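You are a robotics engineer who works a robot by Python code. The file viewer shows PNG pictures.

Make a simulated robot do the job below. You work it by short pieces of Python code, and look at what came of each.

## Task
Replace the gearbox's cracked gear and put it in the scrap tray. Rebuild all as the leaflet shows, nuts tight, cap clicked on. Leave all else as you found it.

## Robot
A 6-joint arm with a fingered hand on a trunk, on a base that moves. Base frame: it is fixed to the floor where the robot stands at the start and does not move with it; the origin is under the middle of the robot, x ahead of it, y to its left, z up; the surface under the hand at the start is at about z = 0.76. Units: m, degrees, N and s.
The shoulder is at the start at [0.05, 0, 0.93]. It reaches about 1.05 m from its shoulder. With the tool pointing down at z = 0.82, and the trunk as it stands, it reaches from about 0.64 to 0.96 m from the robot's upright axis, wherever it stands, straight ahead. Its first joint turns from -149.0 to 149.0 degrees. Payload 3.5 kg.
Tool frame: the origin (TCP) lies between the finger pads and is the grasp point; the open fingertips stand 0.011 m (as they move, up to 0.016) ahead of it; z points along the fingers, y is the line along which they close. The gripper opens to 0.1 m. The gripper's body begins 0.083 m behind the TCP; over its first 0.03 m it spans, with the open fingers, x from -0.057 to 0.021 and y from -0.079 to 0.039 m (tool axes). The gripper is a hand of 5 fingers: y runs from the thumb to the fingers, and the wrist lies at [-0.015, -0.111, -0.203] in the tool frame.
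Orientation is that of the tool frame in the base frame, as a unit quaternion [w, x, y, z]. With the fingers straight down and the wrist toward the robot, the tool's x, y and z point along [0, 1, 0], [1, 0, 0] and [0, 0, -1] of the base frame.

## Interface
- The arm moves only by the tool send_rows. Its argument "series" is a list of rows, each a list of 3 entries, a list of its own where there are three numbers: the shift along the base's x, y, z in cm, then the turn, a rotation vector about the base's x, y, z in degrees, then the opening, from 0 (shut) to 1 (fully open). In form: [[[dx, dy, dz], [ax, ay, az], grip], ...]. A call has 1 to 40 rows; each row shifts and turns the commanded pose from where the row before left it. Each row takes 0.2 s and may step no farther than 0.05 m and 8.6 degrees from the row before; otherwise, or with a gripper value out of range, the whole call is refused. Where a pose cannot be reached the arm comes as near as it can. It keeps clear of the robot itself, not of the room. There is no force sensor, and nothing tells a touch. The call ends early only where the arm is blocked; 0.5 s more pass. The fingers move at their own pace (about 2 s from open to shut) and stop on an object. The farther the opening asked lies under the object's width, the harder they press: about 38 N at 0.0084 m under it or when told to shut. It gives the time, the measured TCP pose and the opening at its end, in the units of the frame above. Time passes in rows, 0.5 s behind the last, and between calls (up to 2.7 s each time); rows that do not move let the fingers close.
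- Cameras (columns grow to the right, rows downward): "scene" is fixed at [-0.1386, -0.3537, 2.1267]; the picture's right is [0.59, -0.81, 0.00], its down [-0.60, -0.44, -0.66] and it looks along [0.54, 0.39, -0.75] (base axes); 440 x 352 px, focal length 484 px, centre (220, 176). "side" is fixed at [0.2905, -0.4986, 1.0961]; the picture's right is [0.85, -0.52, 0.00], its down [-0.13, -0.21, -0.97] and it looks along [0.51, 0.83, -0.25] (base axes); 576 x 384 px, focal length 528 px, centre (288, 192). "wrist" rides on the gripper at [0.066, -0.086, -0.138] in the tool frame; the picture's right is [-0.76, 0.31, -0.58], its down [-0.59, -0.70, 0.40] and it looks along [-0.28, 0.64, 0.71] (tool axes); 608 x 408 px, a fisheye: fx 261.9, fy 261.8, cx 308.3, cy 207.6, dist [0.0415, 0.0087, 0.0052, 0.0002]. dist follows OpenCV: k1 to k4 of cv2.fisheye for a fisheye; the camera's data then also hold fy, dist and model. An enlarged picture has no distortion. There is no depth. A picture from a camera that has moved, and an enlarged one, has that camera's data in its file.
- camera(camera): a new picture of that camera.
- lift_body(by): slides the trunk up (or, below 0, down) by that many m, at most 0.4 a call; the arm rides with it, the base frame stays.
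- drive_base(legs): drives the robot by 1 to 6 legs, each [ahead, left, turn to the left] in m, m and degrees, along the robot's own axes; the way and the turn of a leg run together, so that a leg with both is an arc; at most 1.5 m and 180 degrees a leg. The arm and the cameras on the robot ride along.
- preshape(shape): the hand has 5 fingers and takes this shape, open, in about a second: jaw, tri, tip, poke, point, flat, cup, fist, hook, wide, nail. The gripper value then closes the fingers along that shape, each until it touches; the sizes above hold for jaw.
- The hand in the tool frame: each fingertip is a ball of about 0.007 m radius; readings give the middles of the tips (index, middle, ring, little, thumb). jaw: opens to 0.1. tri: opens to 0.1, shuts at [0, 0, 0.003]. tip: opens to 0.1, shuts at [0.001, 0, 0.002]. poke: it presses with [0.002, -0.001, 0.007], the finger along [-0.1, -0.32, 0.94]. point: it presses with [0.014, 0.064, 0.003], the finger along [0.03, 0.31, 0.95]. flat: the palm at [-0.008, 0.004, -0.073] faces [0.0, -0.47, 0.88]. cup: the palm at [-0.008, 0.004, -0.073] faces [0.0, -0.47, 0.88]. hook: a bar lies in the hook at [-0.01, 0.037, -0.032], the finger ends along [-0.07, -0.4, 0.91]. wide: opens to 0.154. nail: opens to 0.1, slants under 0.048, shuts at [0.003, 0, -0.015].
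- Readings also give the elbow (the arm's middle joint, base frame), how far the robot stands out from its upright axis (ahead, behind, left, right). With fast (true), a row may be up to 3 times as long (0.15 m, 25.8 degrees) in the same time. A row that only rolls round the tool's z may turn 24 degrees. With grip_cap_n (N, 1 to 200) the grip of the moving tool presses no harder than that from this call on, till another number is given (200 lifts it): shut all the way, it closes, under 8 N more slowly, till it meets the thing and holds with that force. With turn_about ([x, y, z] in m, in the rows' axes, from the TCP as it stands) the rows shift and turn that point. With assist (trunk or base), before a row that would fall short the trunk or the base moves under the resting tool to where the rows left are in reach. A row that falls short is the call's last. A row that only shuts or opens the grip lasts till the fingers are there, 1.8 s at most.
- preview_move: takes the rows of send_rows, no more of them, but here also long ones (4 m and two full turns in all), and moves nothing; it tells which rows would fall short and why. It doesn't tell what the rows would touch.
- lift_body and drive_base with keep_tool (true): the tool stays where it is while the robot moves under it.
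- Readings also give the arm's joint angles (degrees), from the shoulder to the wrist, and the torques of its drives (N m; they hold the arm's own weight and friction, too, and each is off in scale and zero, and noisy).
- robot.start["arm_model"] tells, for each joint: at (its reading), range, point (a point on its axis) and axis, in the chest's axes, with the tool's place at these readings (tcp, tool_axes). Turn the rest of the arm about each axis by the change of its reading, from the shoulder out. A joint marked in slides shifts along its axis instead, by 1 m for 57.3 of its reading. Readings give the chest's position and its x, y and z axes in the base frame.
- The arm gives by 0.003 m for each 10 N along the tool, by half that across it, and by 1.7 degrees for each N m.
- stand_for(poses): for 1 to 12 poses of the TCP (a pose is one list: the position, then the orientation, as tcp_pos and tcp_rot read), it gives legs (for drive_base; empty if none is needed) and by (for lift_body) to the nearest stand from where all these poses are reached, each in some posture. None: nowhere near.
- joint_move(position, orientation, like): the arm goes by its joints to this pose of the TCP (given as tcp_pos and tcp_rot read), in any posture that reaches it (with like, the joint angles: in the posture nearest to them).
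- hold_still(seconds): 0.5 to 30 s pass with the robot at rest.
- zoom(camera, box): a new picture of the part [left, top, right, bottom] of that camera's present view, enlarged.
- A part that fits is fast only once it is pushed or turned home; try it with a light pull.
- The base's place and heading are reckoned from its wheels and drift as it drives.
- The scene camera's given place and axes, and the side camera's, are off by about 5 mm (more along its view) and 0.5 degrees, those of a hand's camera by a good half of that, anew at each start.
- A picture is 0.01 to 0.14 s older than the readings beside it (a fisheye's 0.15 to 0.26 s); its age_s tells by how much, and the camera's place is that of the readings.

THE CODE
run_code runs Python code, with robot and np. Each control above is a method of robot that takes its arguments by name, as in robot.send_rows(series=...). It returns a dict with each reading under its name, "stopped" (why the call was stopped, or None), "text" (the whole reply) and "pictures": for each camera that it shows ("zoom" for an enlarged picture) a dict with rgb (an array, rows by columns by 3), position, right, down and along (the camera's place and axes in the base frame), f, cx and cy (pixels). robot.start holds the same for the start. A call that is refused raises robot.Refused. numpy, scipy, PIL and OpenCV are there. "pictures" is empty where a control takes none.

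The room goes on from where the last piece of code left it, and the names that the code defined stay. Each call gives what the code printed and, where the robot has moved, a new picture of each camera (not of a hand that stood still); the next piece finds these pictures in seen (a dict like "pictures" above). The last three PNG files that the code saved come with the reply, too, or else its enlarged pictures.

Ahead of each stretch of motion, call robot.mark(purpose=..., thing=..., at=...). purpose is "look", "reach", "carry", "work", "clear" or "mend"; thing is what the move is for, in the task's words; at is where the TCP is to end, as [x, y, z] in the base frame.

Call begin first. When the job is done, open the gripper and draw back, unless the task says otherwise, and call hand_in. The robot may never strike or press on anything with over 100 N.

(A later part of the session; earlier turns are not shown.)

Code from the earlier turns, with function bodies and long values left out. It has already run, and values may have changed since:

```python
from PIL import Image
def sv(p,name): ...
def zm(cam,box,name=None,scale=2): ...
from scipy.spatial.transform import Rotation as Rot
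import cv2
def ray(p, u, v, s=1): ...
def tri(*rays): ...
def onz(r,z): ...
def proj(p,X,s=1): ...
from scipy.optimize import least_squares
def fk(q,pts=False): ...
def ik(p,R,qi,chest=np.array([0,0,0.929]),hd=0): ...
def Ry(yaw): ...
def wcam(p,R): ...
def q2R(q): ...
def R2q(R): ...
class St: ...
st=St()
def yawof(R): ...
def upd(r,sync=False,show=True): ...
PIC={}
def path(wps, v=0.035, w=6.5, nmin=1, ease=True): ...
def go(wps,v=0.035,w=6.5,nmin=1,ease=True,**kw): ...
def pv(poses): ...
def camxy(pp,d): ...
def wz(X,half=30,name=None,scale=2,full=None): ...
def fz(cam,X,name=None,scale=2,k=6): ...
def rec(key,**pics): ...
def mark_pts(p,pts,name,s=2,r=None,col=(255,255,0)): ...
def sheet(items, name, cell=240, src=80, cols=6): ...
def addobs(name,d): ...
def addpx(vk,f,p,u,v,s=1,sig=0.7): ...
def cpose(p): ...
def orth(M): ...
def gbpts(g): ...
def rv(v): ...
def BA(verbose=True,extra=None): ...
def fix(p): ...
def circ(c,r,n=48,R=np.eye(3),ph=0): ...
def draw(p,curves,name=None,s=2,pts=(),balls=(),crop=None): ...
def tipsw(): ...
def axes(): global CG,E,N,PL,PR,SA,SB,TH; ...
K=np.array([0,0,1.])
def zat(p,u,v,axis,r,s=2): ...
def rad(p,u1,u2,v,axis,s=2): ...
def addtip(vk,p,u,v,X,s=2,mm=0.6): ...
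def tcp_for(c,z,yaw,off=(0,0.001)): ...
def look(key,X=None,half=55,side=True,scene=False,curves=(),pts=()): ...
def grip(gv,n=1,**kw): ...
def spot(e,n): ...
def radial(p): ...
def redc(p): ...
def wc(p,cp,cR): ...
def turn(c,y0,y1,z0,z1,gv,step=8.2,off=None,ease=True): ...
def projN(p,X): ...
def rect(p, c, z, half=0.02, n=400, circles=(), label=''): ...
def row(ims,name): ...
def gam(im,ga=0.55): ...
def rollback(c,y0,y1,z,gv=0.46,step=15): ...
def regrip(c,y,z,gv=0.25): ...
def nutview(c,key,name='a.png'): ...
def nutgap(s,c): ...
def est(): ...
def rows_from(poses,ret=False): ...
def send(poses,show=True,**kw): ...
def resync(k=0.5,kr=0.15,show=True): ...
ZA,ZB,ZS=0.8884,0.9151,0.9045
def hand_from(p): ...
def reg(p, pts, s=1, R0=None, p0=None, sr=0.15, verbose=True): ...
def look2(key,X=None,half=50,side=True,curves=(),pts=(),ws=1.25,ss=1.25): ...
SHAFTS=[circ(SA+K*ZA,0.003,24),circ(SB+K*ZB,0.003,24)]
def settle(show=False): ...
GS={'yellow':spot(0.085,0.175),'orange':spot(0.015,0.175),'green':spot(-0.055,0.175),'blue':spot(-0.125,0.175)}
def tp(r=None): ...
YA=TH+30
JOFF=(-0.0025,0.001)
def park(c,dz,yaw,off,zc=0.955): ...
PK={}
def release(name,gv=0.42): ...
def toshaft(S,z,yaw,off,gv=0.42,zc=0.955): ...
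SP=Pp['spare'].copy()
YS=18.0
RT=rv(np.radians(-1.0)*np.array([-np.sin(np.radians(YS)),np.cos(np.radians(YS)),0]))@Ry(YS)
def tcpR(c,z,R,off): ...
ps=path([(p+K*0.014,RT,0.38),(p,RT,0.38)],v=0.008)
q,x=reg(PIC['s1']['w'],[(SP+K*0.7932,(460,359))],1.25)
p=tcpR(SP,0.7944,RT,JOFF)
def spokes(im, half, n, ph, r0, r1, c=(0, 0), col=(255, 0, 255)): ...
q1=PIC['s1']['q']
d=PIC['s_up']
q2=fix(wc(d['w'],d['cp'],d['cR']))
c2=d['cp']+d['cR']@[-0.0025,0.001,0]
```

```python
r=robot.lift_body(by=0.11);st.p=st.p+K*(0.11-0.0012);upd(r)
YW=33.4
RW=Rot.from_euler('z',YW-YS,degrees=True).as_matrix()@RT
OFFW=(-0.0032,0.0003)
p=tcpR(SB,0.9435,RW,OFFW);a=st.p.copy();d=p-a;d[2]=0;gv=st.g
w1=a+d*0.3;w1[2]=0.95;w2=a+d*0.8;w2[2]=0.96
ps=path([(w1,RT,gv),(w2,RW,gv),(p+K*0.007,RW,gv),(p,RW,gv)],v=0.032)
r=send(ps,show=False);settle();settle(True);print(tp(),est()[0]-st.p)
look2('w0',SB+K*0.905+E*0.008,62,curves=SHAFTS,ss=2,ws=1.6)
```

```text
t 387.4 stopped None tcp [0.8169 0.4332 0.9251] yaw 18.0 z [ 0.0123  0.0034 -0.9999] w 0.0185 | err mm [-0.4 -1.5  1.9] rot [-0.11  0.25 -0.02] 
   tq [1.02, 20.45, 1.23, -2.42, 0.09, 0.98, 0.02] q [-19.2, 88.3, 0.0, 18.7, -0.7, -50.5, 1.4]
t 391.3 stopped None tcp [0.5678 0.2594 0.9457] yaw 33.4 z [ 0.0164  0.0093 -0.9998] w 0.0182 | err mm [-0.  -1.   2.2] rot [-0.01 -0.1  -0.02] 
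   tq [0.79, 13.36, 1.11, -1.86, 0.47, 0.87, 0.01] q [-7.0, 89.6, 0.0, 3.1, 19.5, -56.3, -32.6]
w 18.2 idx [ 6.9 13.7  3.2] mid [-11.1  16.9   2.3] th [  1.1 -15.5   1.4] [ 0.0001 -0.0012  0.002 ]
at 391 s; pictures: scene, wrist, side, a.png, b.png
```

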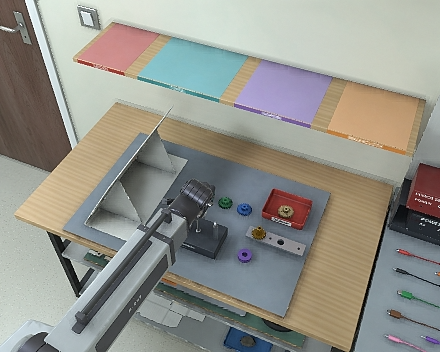

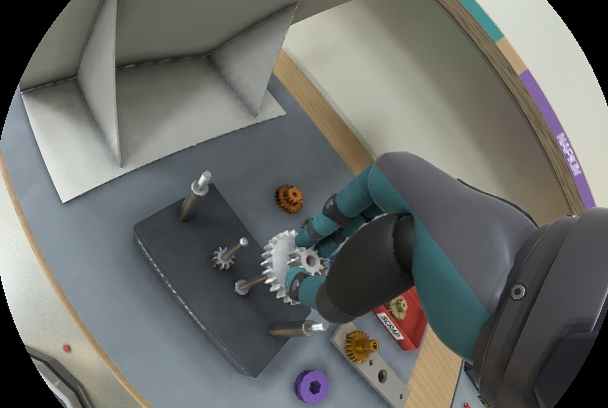

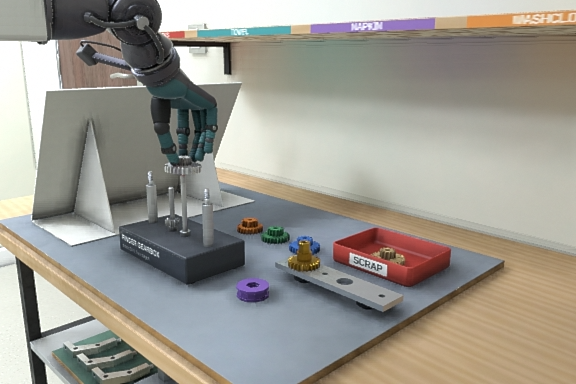

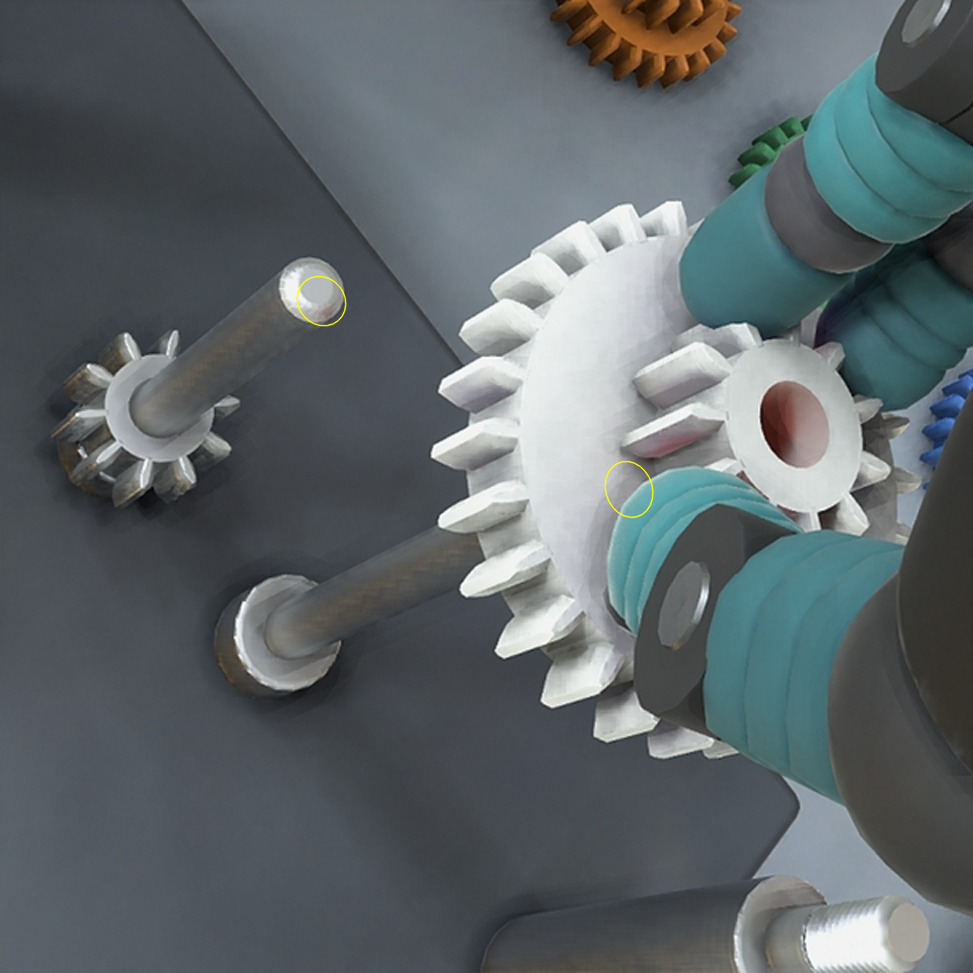

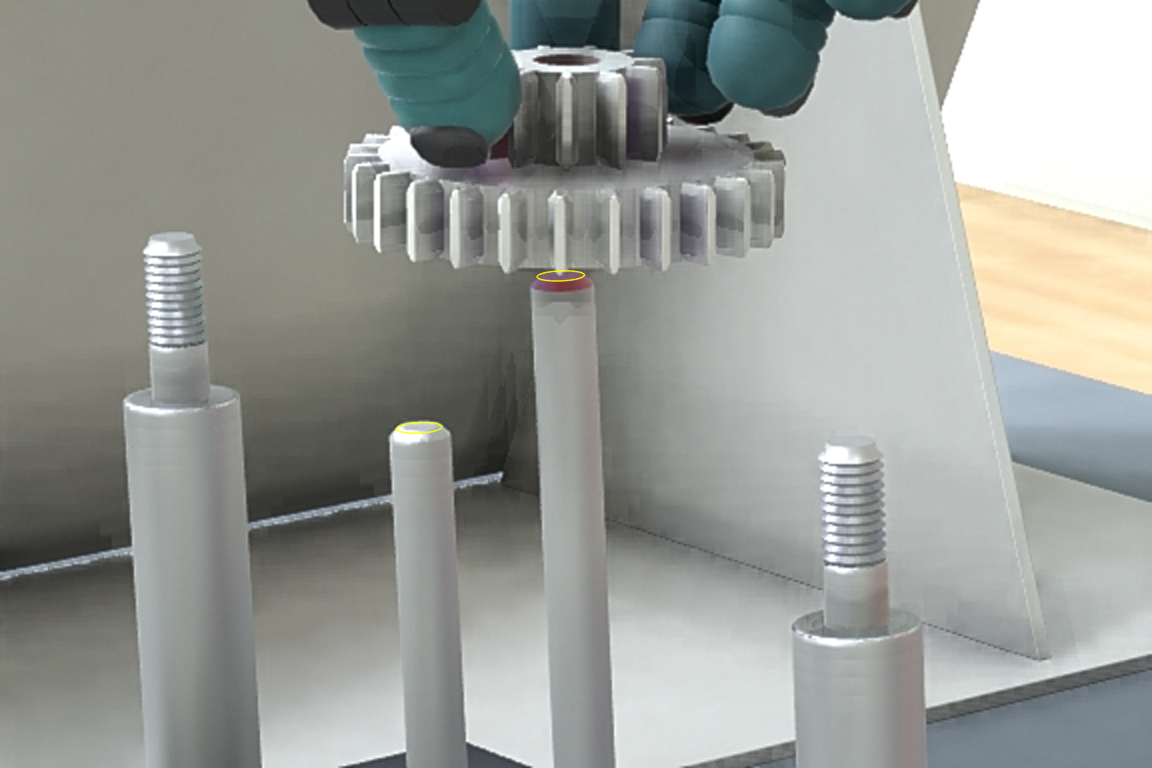

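```python
def fitpart(key,known,wc_pts,w_circ,s_pts,s_mid,c0,ws,ss,hb,verbose=True):
    """known: [(X,(u,v))] in wrist pic; wc_pts: [(h,(u,v))] axis points h below top; w_circ: [(h,r,[(u,v)..])];
    s_pts: [(h,(u,v))] axis points in side pic; s_mid: [(h,u,v)] lateral only; hb: height of part"""
    d=PIC[key];w=d['w'];s=fix(d['s']);p0,R0=d['cp'],d['cR']
    def un(x):
        q=fix(wc(w,p0+x[:3],rv(x[3:6])@R0));a=np.array([x[9],x[10],1.]);a/=np.linalg.norm(a);return q,c0+x[6:9],a
    def f(x):
        q,c,a=un(x);r=[]
        for X,u in known: r+=list((proj(q,X,ws)-u)/(1.2*ws))
        for h,u in wc_pts: r+=list((proj(q,c-a*h,ws)-u)/(1.0*ws))
        for h,rr,us in w_circ:
            for u in us:
                o,dd=ray(q,*u,ws);t=((c-a*h-o)@a)/(dd@a);r.append((np.linalg.norm(o+t*dd-(c-a*h))-rr)/0.0002)
        for h,u in s_pts: r+=list((proj(s,c-a*h,ss)-u)/(0.6*ss))
        for h,u,v in s_mid: r.append((proj(s,c-a*h,ss)[0]-u)/(0.6*ss))
        return np.r_[r,x[:3]/0.002,x[3:6]/np.radians(0.25),x[9:]/0.1]
    so=least_squares(f,np.zeros(11),x_scale=1e-3);q,c,a=un(so.x);x=so.x
    sd=np.sqrt(np.diag(np.linalg.inv(so.jac.T@so.jac)))
    if verbose: print('hand-cmd',(x[:3]*1000).round(2),np.degrees(x[3:6]).round(2),'| top',c,'bottom',c-a*hb,'tilt deg',np.degrees(a[:2]).round(2),'sd',(sd[6:9]*1000).round(2),np.degrees(sd[9:]).round(2),'\nres',so.fun[:-8].round(1))
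    return dict(q=q,top=c,a=a,bot=c-a*hb,hp=p0+x[:3],hR=rv(x[3:6])@R0,dp=x[:3])
ZS=0.9045
F=fitpart('w0',[(SA+K*ZA,(317,291)),(PR+K*ZS,(908,932)),(SB+K*0.824,(287.5,634))],[(0,(795,424))],
  [(0,0.00853,[(727,405),(778,340),(862,445),(815,511)]),(0.012,0.0238,[(521,420),(527,490),(545,322),(590,262),(650,238),(552,562),(585,618)])],
  [(0,(566,59))],[(0.017,564.5,190)],SB+K*0.943,1.6,2,0.022)
print('bottom - shaft',(F['bot']-SB-K*ZB)*1000)
row([rect(F['q'],SA,0.8355,0.016,400,label='grey'),spokes(rect(F['q'],F['top']-F['a']*0.012,F['top'][2]-0.012,0.031,400,circles=[0.0238]),0.031,27,90.4,0.026,0.031)],'a.png')
```

```text
hand-cmd [-0.35 -1.37  0.72] [ 0.07  0.06 -0.06] | top [0.571  0.2553 0.9436] bottom [0.5699 0.2556 0.9217] tilt deg [ 2.97 -0.75] sd [0.15 0.27 0.16] [0.65 0.67] 
res [-0.3  0.3 -0.6  0.2  0.3 -0.1  0.6  0.5 -0.7 -0.  -0.4 -0.8 -0.5  0.1
 -1.1  0.5 -0.4  0.3  1.3 -0.4  0.4 -0. ]
bottom - shaft [-0.0153 -2.2731  6.5597]
at 391 s; pictures: a.png
```

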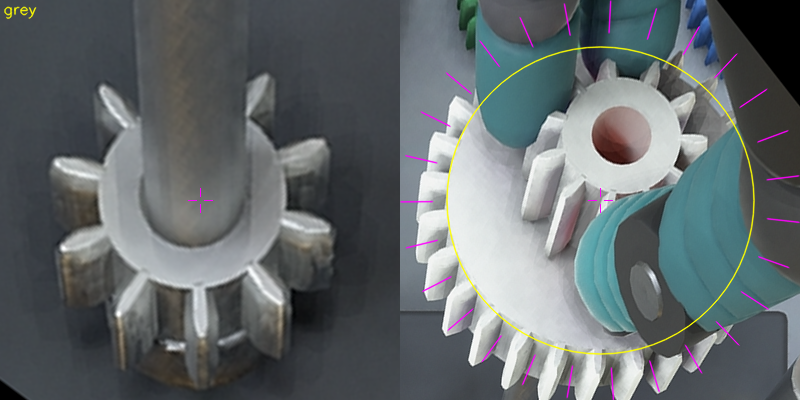

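```python
def align(F,S,zb,kt=0.75,dyaw=0):
    # command that puts the part's bottom centre on S at height zb, taking out kt of its tilt
    a=F['a'];ax=np.cross(a,K);Q=rv(K*np.radians(dyaw))@rv(ax*kt)
    hp=np.array([S[0],S[1],zb])+Q@(F['hp']-F['bot'])
    return st.p+(hp-F['hp']),Q@st.R
p,R=align(F,SB,ZB+0.002)
r=send(path([(p,R,st.g)],nmin=2),show=False);settle(True);print(tp())
look2('w1',SB+K*0.905+E*0.008,62,curves=SHAFTS,ss=2,ws=1.6)
```

```text
t 393.4 stopped None tcp [0.5668 0.2616 0.9392] yaw 33.4 z [ 0.0563 -0.0008 -0.9984] w 0.0147 | err mm [-0.1 -1.3  0.4] rot [-0.03 -0.16 -0.04] 
   tq [0.91, 13.07, 1.13, -2.41, 0.36, 0.93, 0.01] q [-7.6, 88.7, 0.0, 2.5, 18.8, -53.0, -33.2]
w 14.7 idx [ 6.5 14.   4.1] mid [-11.4  16.6   4.6] th [ -0.1 -18.1   2.6]
at 393 s; pictures: scene, wrist, side, a.png, b.png
```

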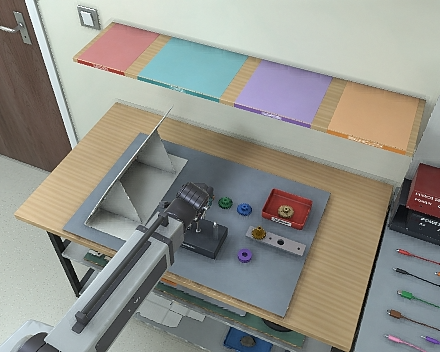

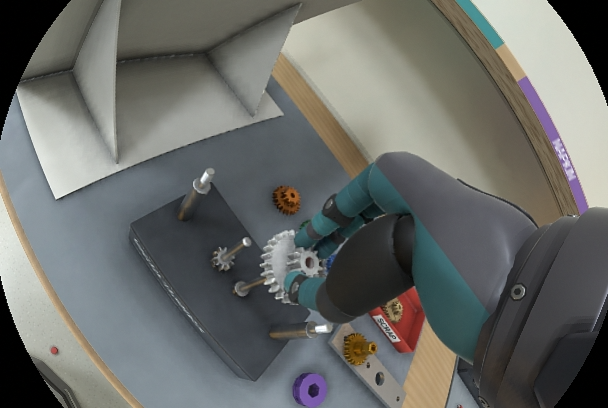

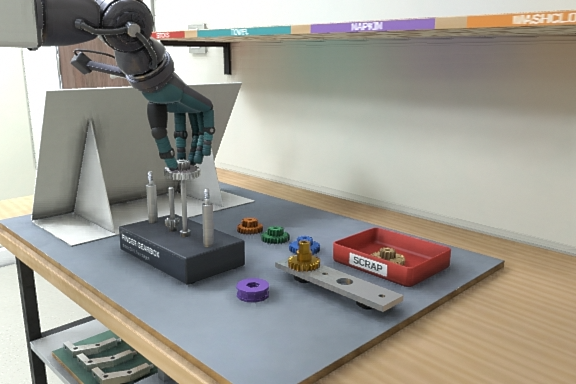

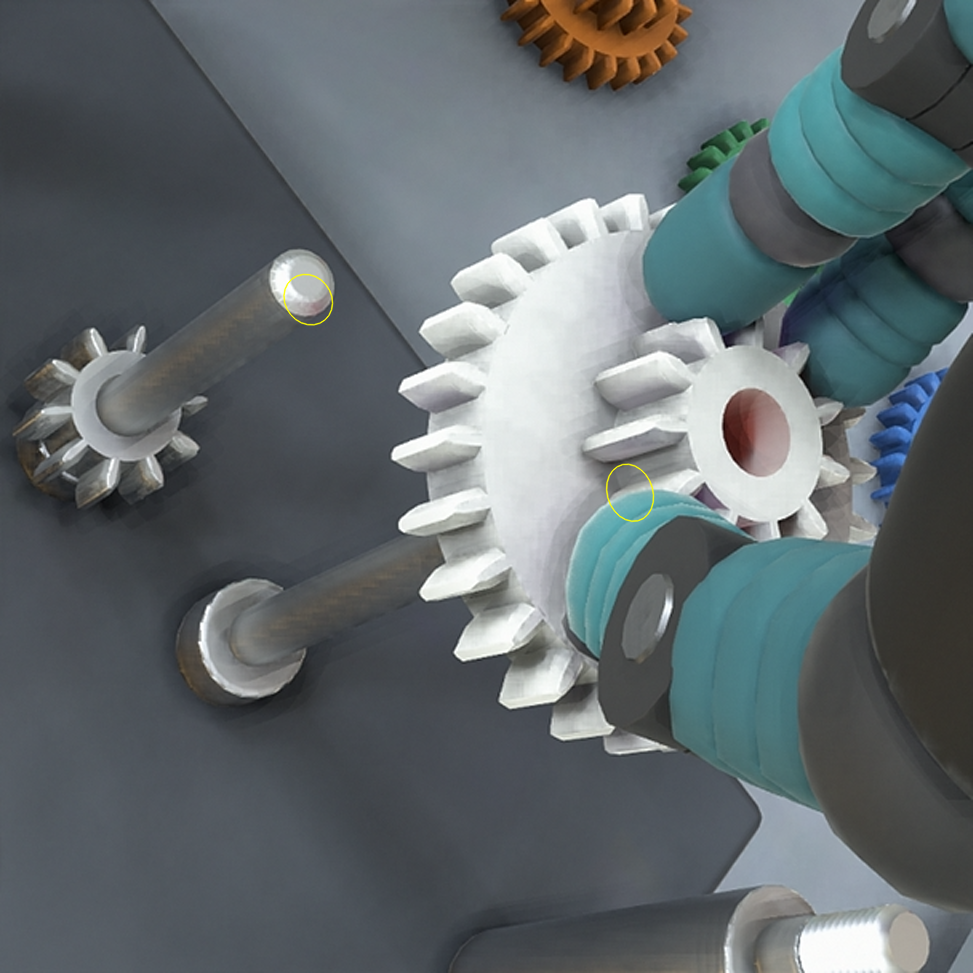

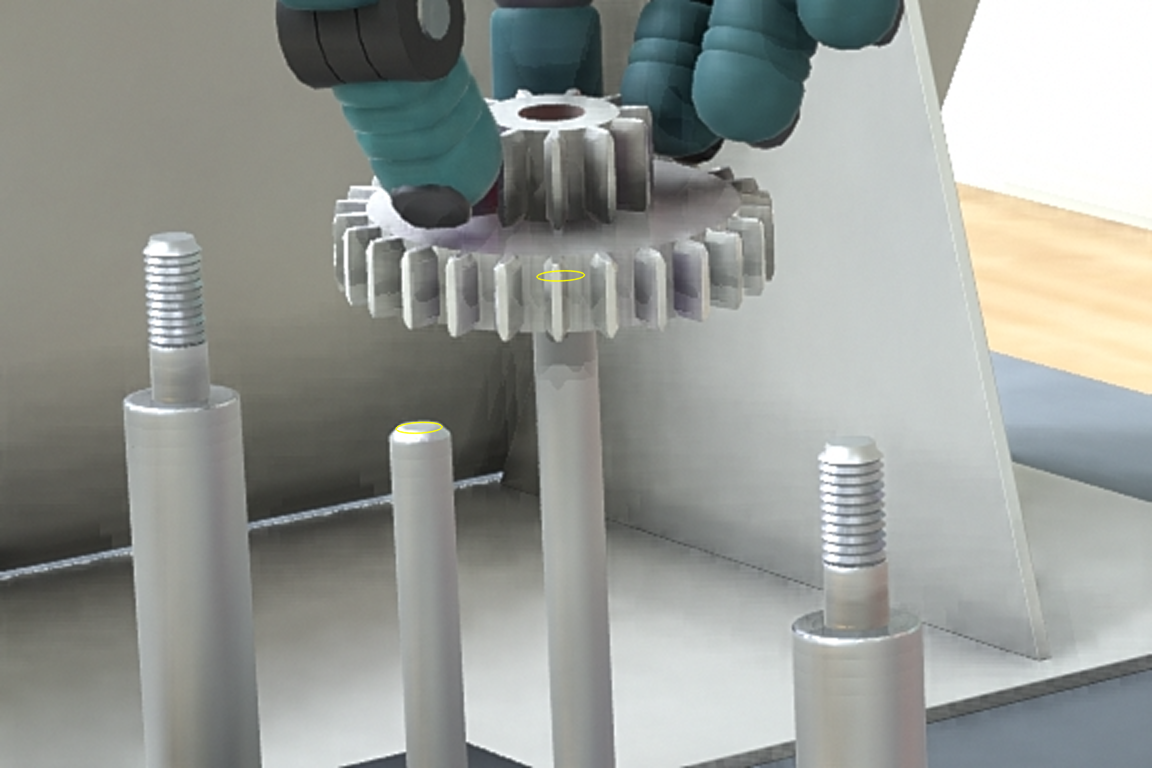

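```python
F=fitpart('w1',[(SA+K*ZA,(305,281)),(PR+K*ZS,(908,942)),(SB+K*0.824,(251.5,638.5))],[(0,(757,432))],
  [(0,0.00853,[(688,415),(745,346),(822,440),(770,521)]),(0.012,0.0238,[(482,430),(487,385),(510,310),(560,255),(615,233),(492,510),(520,590)])],
  [(0,(551,112))],[(0.017,554,245)],SB+K*0.939,1.6,2,0.022)
print('bottom - shaft',(F['bot']-SB-K*ZB)*1000)
def gearcurves(F,rw=0.0238,rt=0.0277,rp=0.00853):
    a=F['a'];Q=rv(np.cross(K,a));return [circ(F['top'],0.0042,R=Q),circ(F['top'],rp,R=Q),circ(F['top']-a*0.012,rw,R=Q),circ(F['top']-a*0.0215,rt,R=Q)]
settle(True);print(tp())
s=fz('side',SB+K*0.905+E*0.008)
draw(s,gearcurves(F),'b.png',s=2,crop=(250,0,900,420))
draw(F['q'],gearcurves(F),'a.png',s=1.3)
```

```text
hand-cmd [-0.21 -1.82 -0.91] [-0.03 -0.08 -0.03] | top [0.5693 0.2566 0.9368] bottom [0.5691 0.258  0.9148] tilt deg [ 0.36 -3.56] sd [0.15 0.25 0.15] [0.65 0.73] 
res [ 0.3  0.3 -0.3 -0.1  0.2  0.   0.2  0.1  0.3 -0.3 -0.2 -0.4 -0.6 -1.1
  0.7  0.3 -0.2 -0.8  1.2  0.3  0.  -0.2]
bottom - shaft [-0.7684  0.0686 -0.2771]
t 393.9 stopped None tcp [0.5668 0.2616 0.9392] yaw 33.4 z [ 0.0563 -0.0008 -0.9984] w 0.0155 | err mm [-0.1 -1.3  0.4] rot [-0.03 -0.16 -0.04] 
   tq [0.9, 13.17, 1.05, -2.41, 0.39, 0.93, 0.0] q [-7.6, 88.7, 0.0, 2.5, 18.8, -53.0, -33.2]
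w 15.5 idx [ 6.5 14.   4.1] mid [-11.4  16.6   4.6] th [ -0.1 -18.1   2.6]
at 394 s; pictures: scene, wrist, side, b.png, a.png
```

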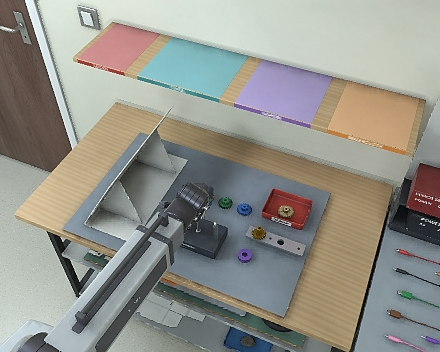

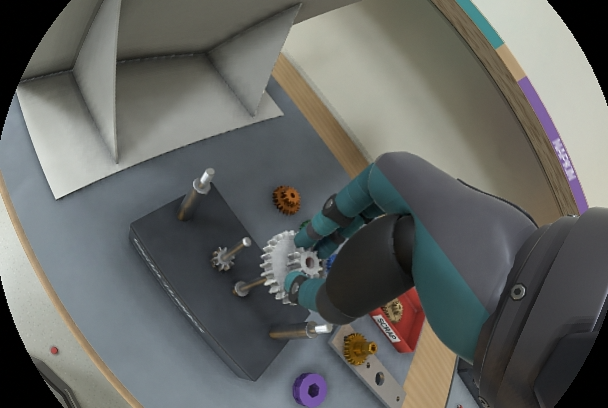

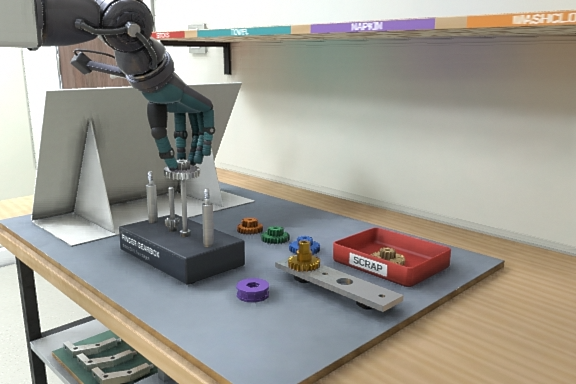

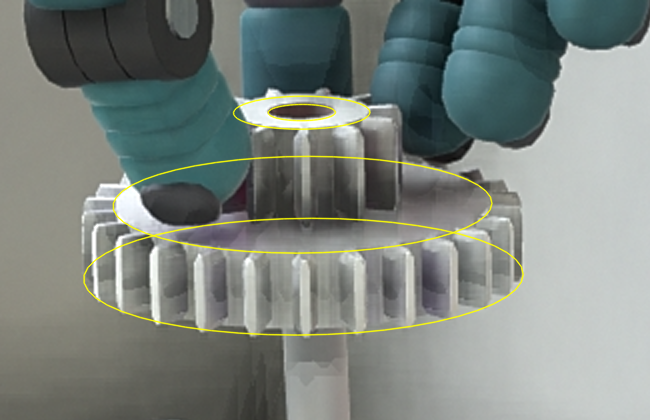

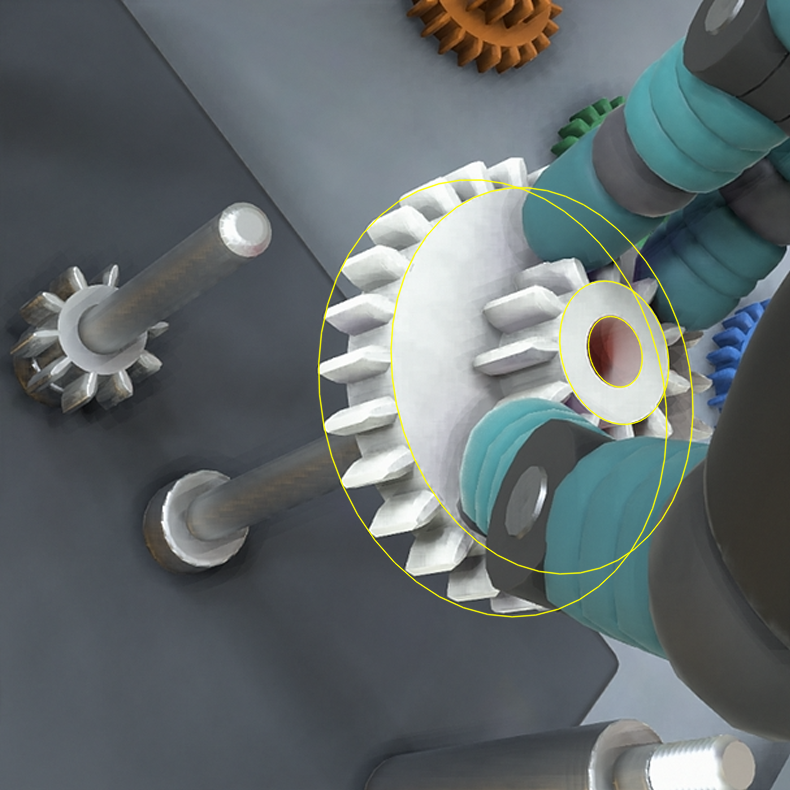

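```python
robot.mark(purpose='carry',thing='spare gear',at=[SB[0],SB[1],0.847])
p,R=align(F,SB,ZB-0.001,0.7)
r=send(path([(p,R,st.g)],nmin=2)+[(p-K*z,R,st.g) for z in(0.002,0.004,0.006)],show=False);settle(True);print(tp())
look2('w2',SB+K*0.905+E*0.008,62,curves=SHAFTS,ss=1.5,ws=1.25)
```

```text
t 395.7 stopped None tcp [0.5687 0.2625 0.9326] yaw 33.7 z [ 0.055  -0.0454 -0.9975] w 0.0155 | err mm [ 1.1 -1.3  0.7] rot [-0.11  0.17  0.15] 
   tq [1.12, 13.24, 1.3, -2.42, 0.37, 0.97, -0.03] q [-8.6, 88.4, 0.0, 2.7, 15.6, -52.8, -31.9]
w 15.5 idx [ 6.5 14.   4.1] mid [-11.4  16.6   4.6] th [ -0.1 -18.1   2.6]
at 396 s; pictures: scene, wrist, side, a.png, b.png
```

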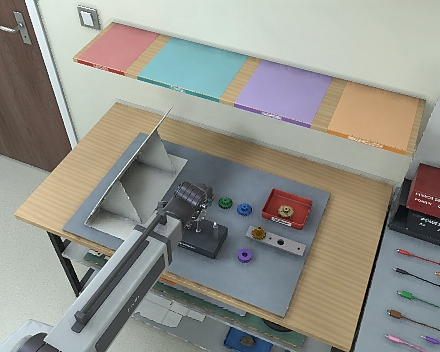

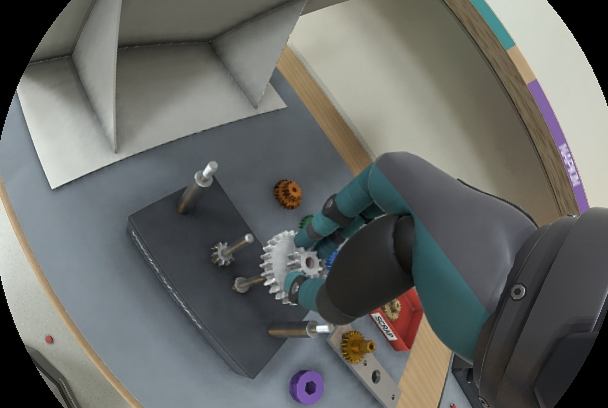

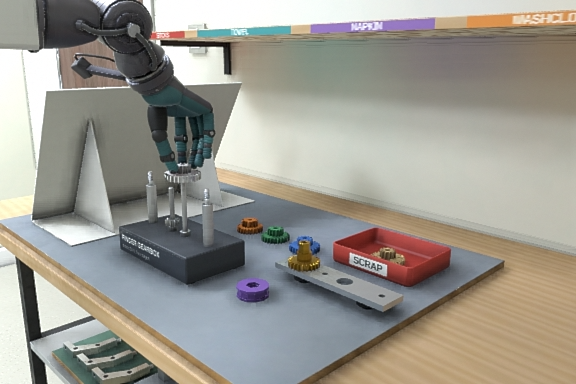

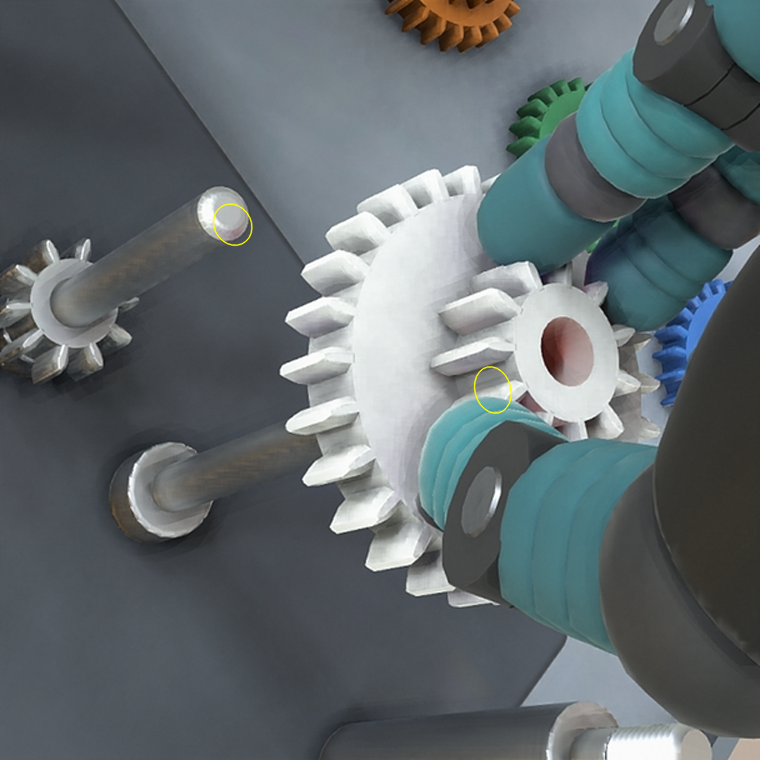

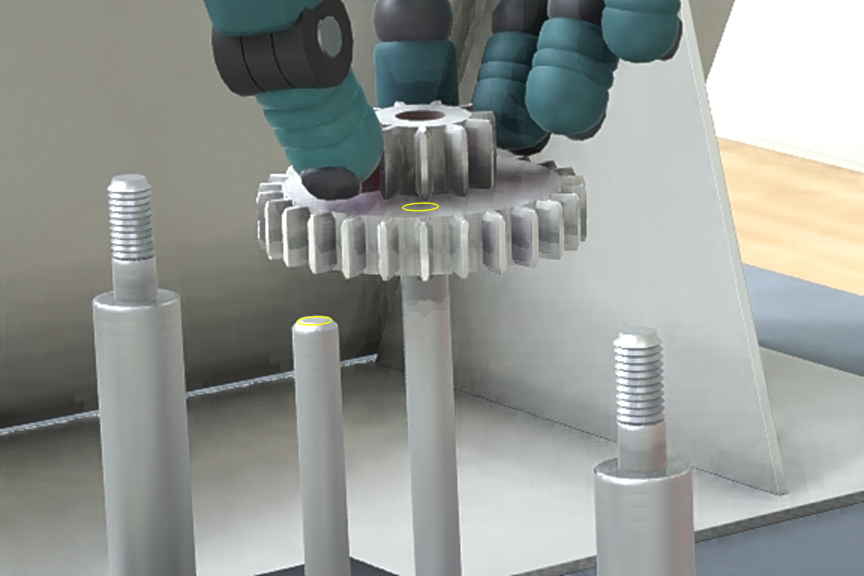

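```python
p0=st.p.copy()
r=send(path([(p0-K*0.0715,st.R,st.g)],v=0.009),show=False);settle(True);print(tp())
look2('w3',CG+K*0.845,60,curves=SHAFTS,ss=1.5,ws=1.4)
```

```text
t 398.6 stopped None tcp [0.5693 0.2631 0.8614] yaw 33.7 z [ 0.055  -0.0454 -0.9975] w 0.0156 | err mm [ 1.7 -0.7  1. ] rot [-0.11  0.17  0.15] 
   tq [0.99, 13.37, 1.26, -5.38, 0.32, 1.07, 0.02] q [-8.7, 80.7, 0.0, 3.1, 17.4, -45.4, -34.6]
w 15.6 idx [ 6.5 14.   4.1] mid [-11.4  16.6   4.6] th [ -0.1 -18.1   2.6]
at 399 s; pictures: scene, wrist, side, a.png, b.png
```

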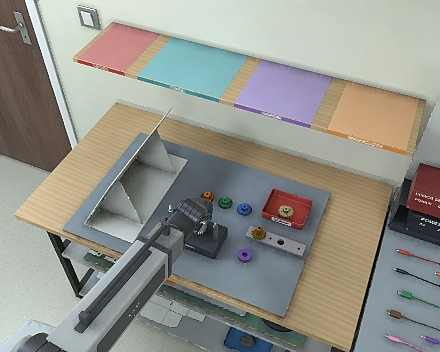

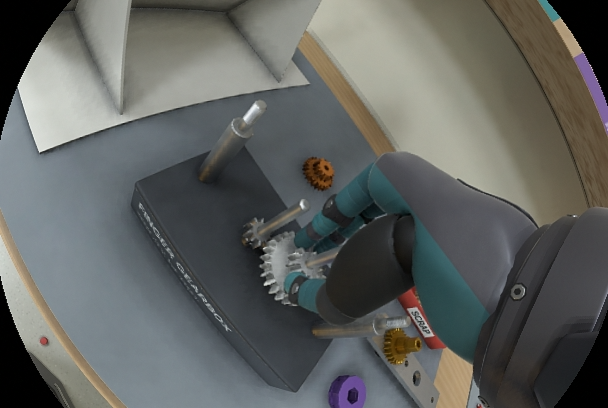

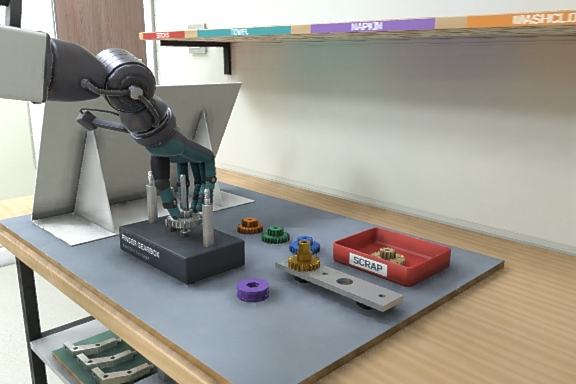

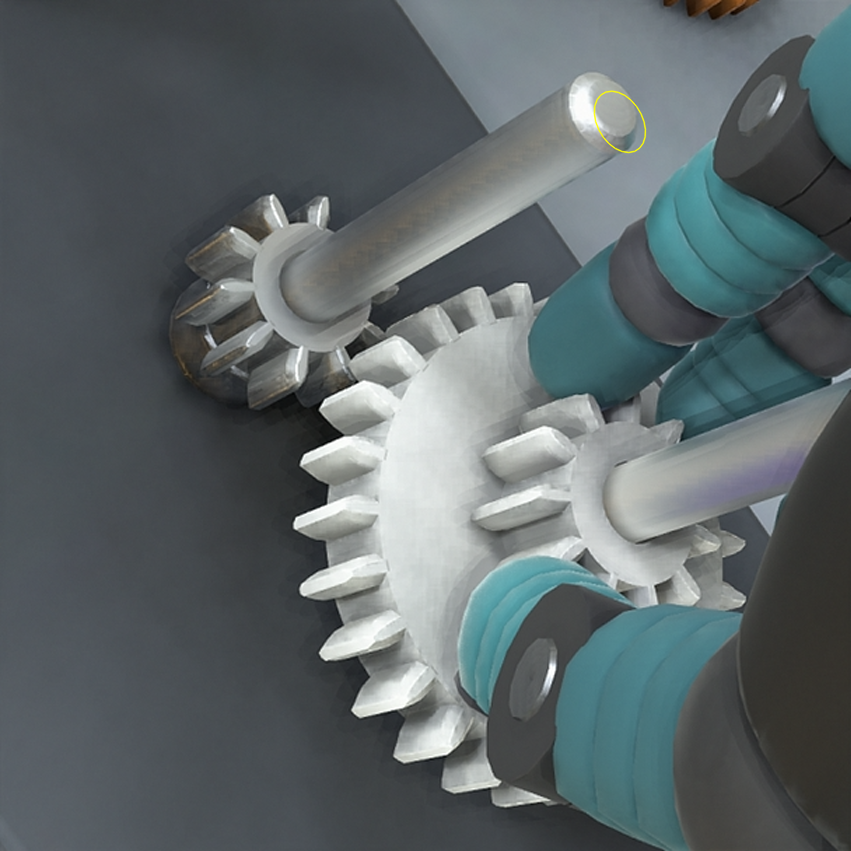

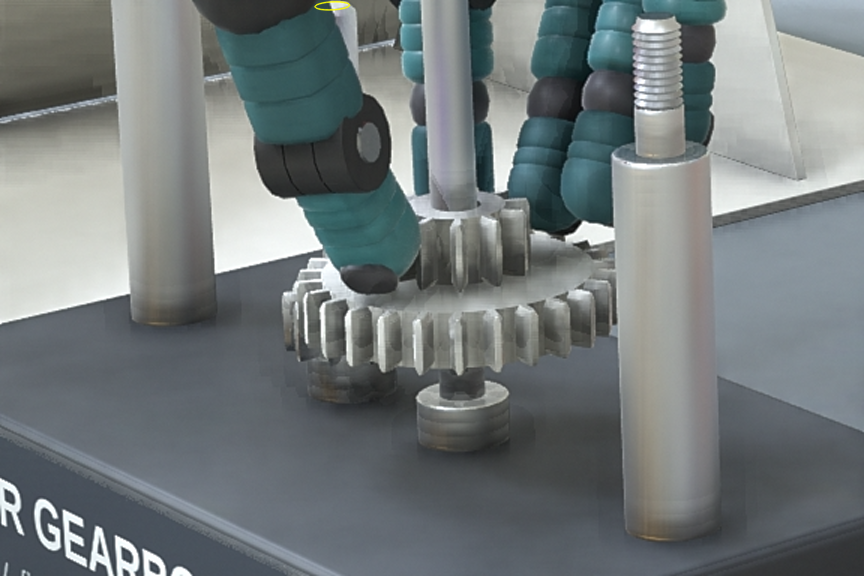

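```python
p0=st.p.copy()
r=send([(p0-K*z,st.R,st.g) for z in(0.0015,0.0035,0.006,0.009,0.0118,0.013)],show=False);settle(True);print(tp())
s=fz('side',CG+K*0.845);draw(s,[circ(SB+K*0.8245,0.0277),circ(SB+K*0.846,0.00853)],'b.png',s=1.5)
```

```text
t 400.7 stopped None tcp [0.5686 0.2619 0.8483] yaw 33.7 z [ 0.055  -0.0454 -0.9975] w 0.0177 | err mm [ 1.  -1.9  0.9] rot [-0.11  0.17  0.15] 
   tq [1.53, 13.59, 1.33, -5.4, 0.24, 1.14, -0.01] q [-8.6, 79.3, 0.0, 3.2, 17.9, -44.1, -35.4]
w 17.7 idx [ 6.5 14.   4.1] mid [-10.5  15.7   3.7] th [  0.7 -15.7   3. ]
at 401 s; pictures: scene, wrist, side, b.png
```

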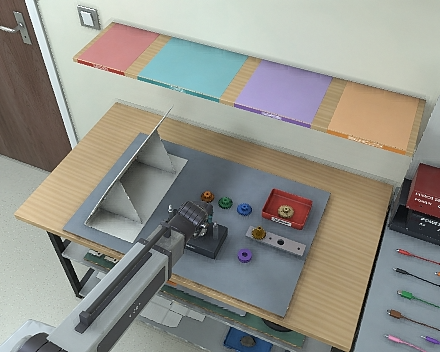

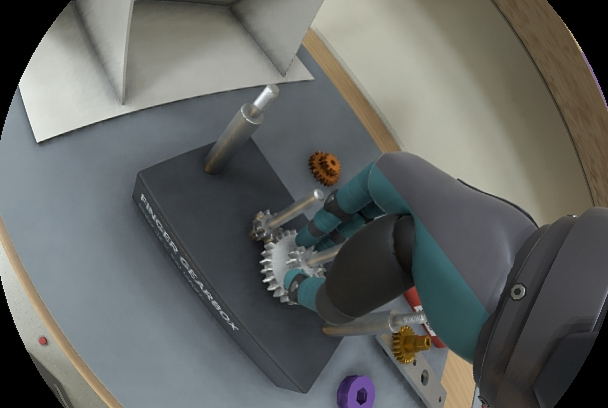

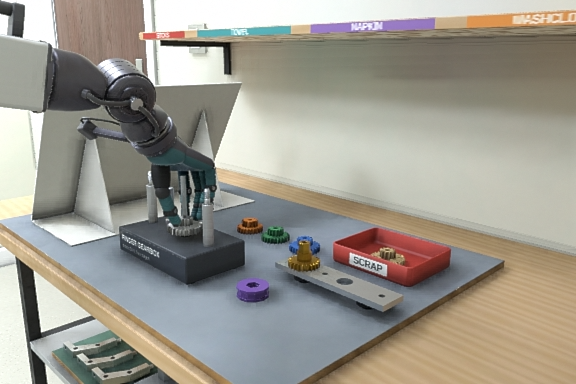

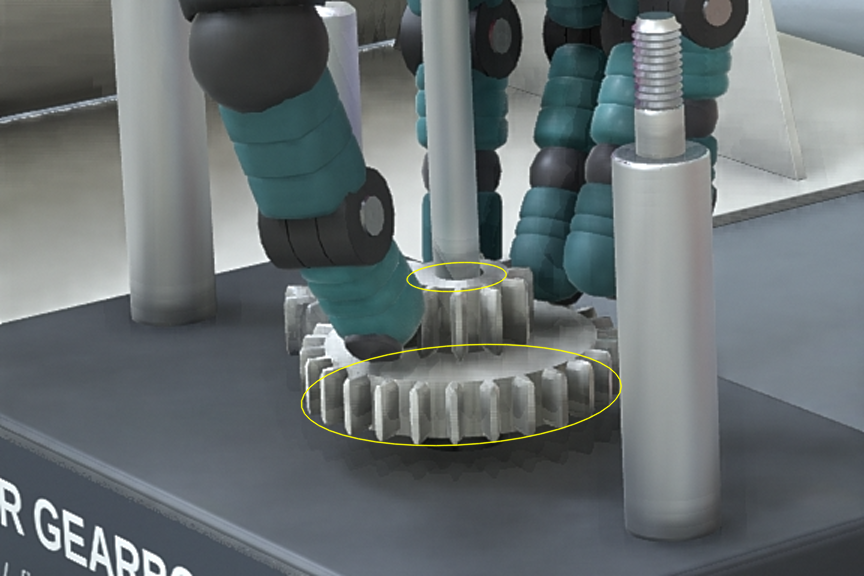

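```python
def leave(S,name,gv=0.38,zmid=0.89):
    robot.mark(purpose='clear',thing=name,at=[S[0],S[1],0.94])
    r=send([(st.p,st.R,0.27),(st.p,st.R,gv)],show=False)
    p,R=tcp_for(S,zmid,YA,JOFF)
    r=send(path([(st.p+K*0.012,st.R,gv),(p,R,gv)],v=0.02),show=False);settle()
def fetch(name,gv=0.40):
    P_=PK[name];p,R=P_['p'],P_['R'];a=st.p.copy();d=p-a;d[2]=0
    robot.mark(purpose='reach',thing=name+' gear',at=list(p))
    w0=a.copy();w0[2]=0.932;w1=a+d*0.15;w1[2]=0.948;w2=a+d*0.65;w2[2]=0.935;w3=p-d*0.02;w3[2]=0.86
    r=send(path([(w0,st.R,gv),(w1,R,gv),(w2,R,gv),(w3,R,gv),(p+K*0.02,R,gv),(p+K*0.006,R,gv),(p+K*0.0008,R,gv)],v=0.038),show=False);settle(True)
leave(SB,'spare gear')
look2('w4',CG+K*0.865,65,curves=SHAFTS,side=True);Image.open('a.png').save('c.png')
print(zat(PIC['w4']['s'],0,0,SB,0.0277) if False else '')
fetch('blue')
look2('b1',GS['blue']+K*0.787,50,curves=[circ(GS['blue']+K*0.7932,0.0042)],side=False)
```

```text
t 408.5 stopped None tcp [0.7594 0.2068 0.7955] yaw 42.7 z [ 0.0018 -0.0008 -1.    ] w 0.0401 | err mm [ 1.  -1.1  0.2] rot [-0.05 -0.11 -0.02] 
   tq [1.03, 18.08, 1.06, -6.34, 0.56, 0.51, 0.02] q [-0.2, 78.4, 0.0, 15.5, 30.4, -53.5, -55.7]
at 408 s; pictures: scene, wrist, side, b.png, c.png, a.png
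```

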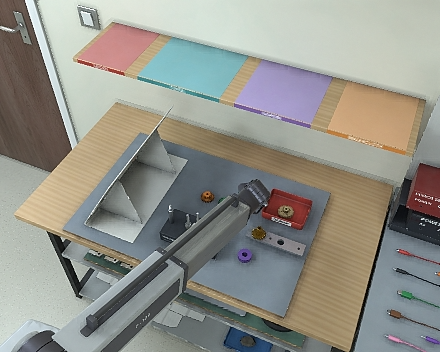

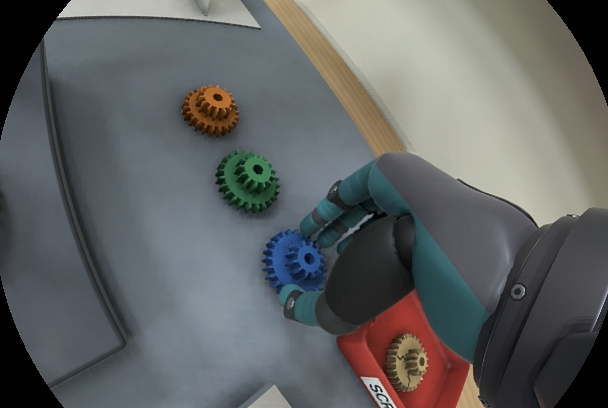

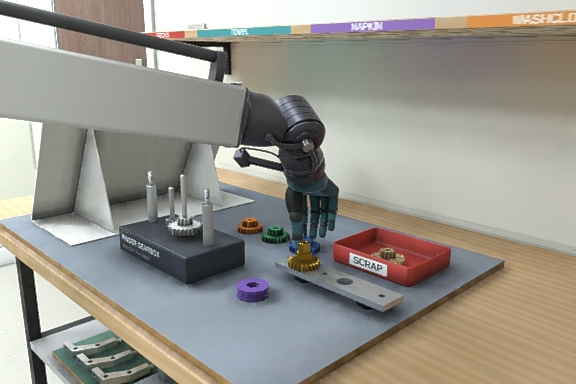

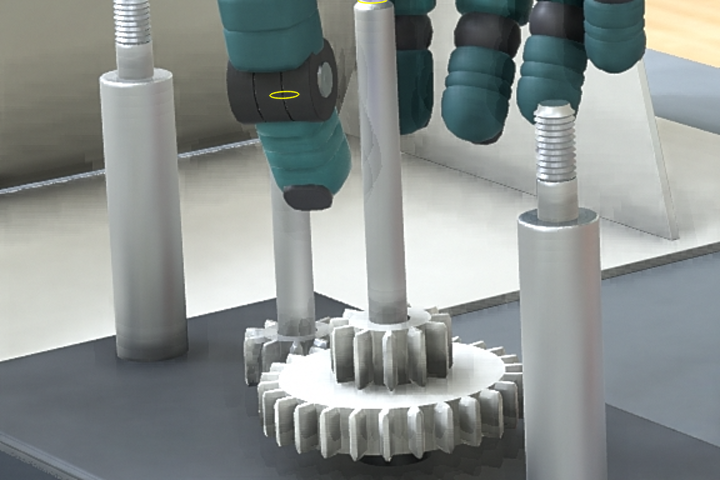

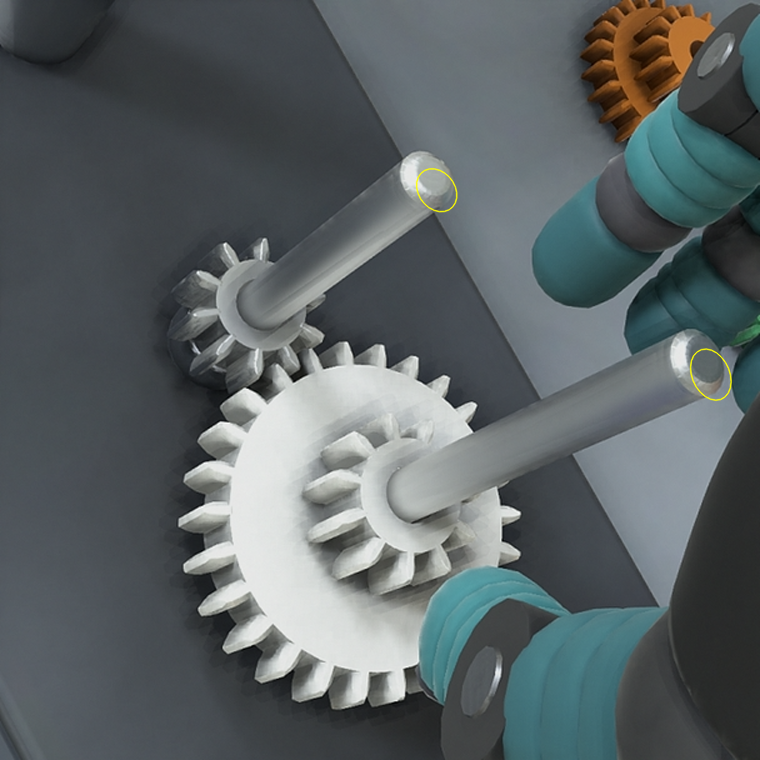

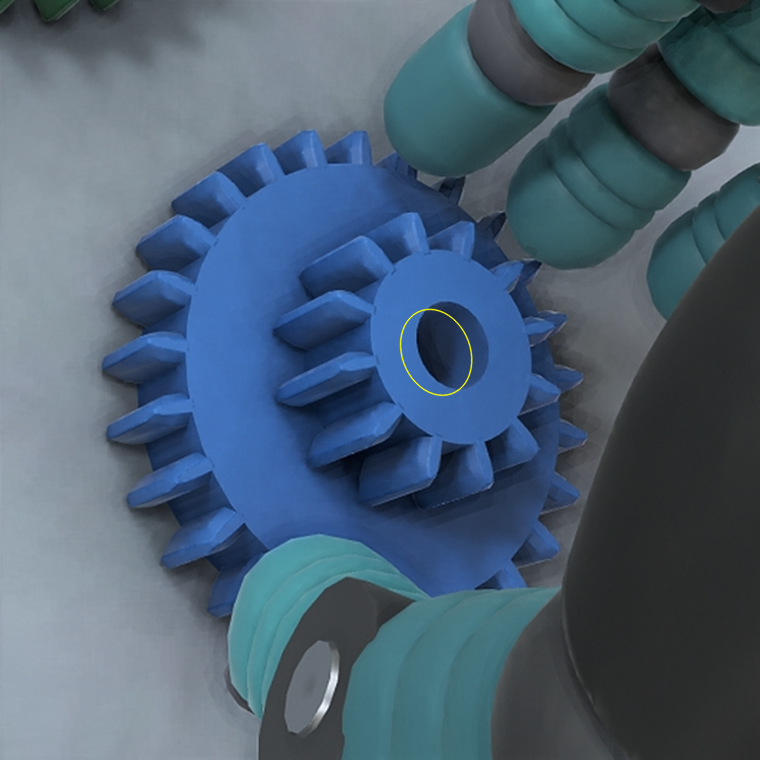

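```python
def center_on(key,u,z,off=JOFF,s=1.25,k=1.0,dz=0):
    d=PIC[key];q=fix(wc(d['w'],d['cp'],d['cR']));X=onz(ray(q,*u,s),z)
    t=d['cR'].T@(X-d['cp']);e=d['cR']@np.array([t[0]-off[0],t[1]-off[1],0]);e[2]=0
    print('in tool mm',(t*1000).round(1),'move',(e*1000).round(1));return q,X,st.p+k*e+K*dz
d=PIC['w4'];qw,x=reg(d['w'],[(SA+K*ZA,(432,181)),(SB+K*ZB,(705,363))],1.25,d['cR'],d['cp'])
q,X,p=center_on('b1',(452,345),0.7932,dz=-0.0008)
row([spokes(rect(qw,SB,0.846,0.016,500,circles=[0.00853],label='white pinion'),0.016,11,90,0.0125,0.016),spokes(rect(q,X,0.7812,0.031,500,circles=[0.0227],label='blue wheel'),0.031,26,-90,0.027,0.031)],'c.png')
r=send([(p,st.R,0.36),(p,st.R,0.28)],show=False);settle()
r=grip(0.175,grip_cap_n=12,show=False);print(tp())
robot.mark(purpose='carry',thing='blue gear',at=[SA[0],SA[1],0.858])
r=send([(st.p+K*z,st.R,st.g) for z in(0.002,0.006,0.012,0.02)],show=False);settle(True);print(tp())
look2('b2',st.p-K*0.01,50,side=False)
```

```text
hand - cmd mm [ 0.07 -1.34  0.13] rot [ 0.02 -0.   -0.01] res [ 0.  -0.2  0.   0.2]
in tool mm [-3.8  2.6  2.1] move [2.1 0.1 0. ]
w 25.0 idx [ 5.9 20.4  1.9] mid [-10.8  18.6   3.2] th [  0.7 -14.4   1.6]
t 413.3 stopped None tcp [0.7617 0.2058 0.8156] yaw 42.7 z [ 0.0018 -0.0008 -1.    ] w 0.019 | err mm [ 1.2 -2.2  1.1] rot [-0.05 -0.11 -0.02] 
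   tq [0.87, 18.14, 1.1, -5.72, 0.56, 0.5, -0.01] q [-0.2, 79.9, 0.0, 15.4, 29.9, -54.9, -54.8]
w 19.0 idx [ 6.2 19.4  4.2] mid [-11.2  18.2   4.1] th [  0.9 -14.7   2.6]
at 413 s; pictures: scene, wrist, side, c.png, a.png
```

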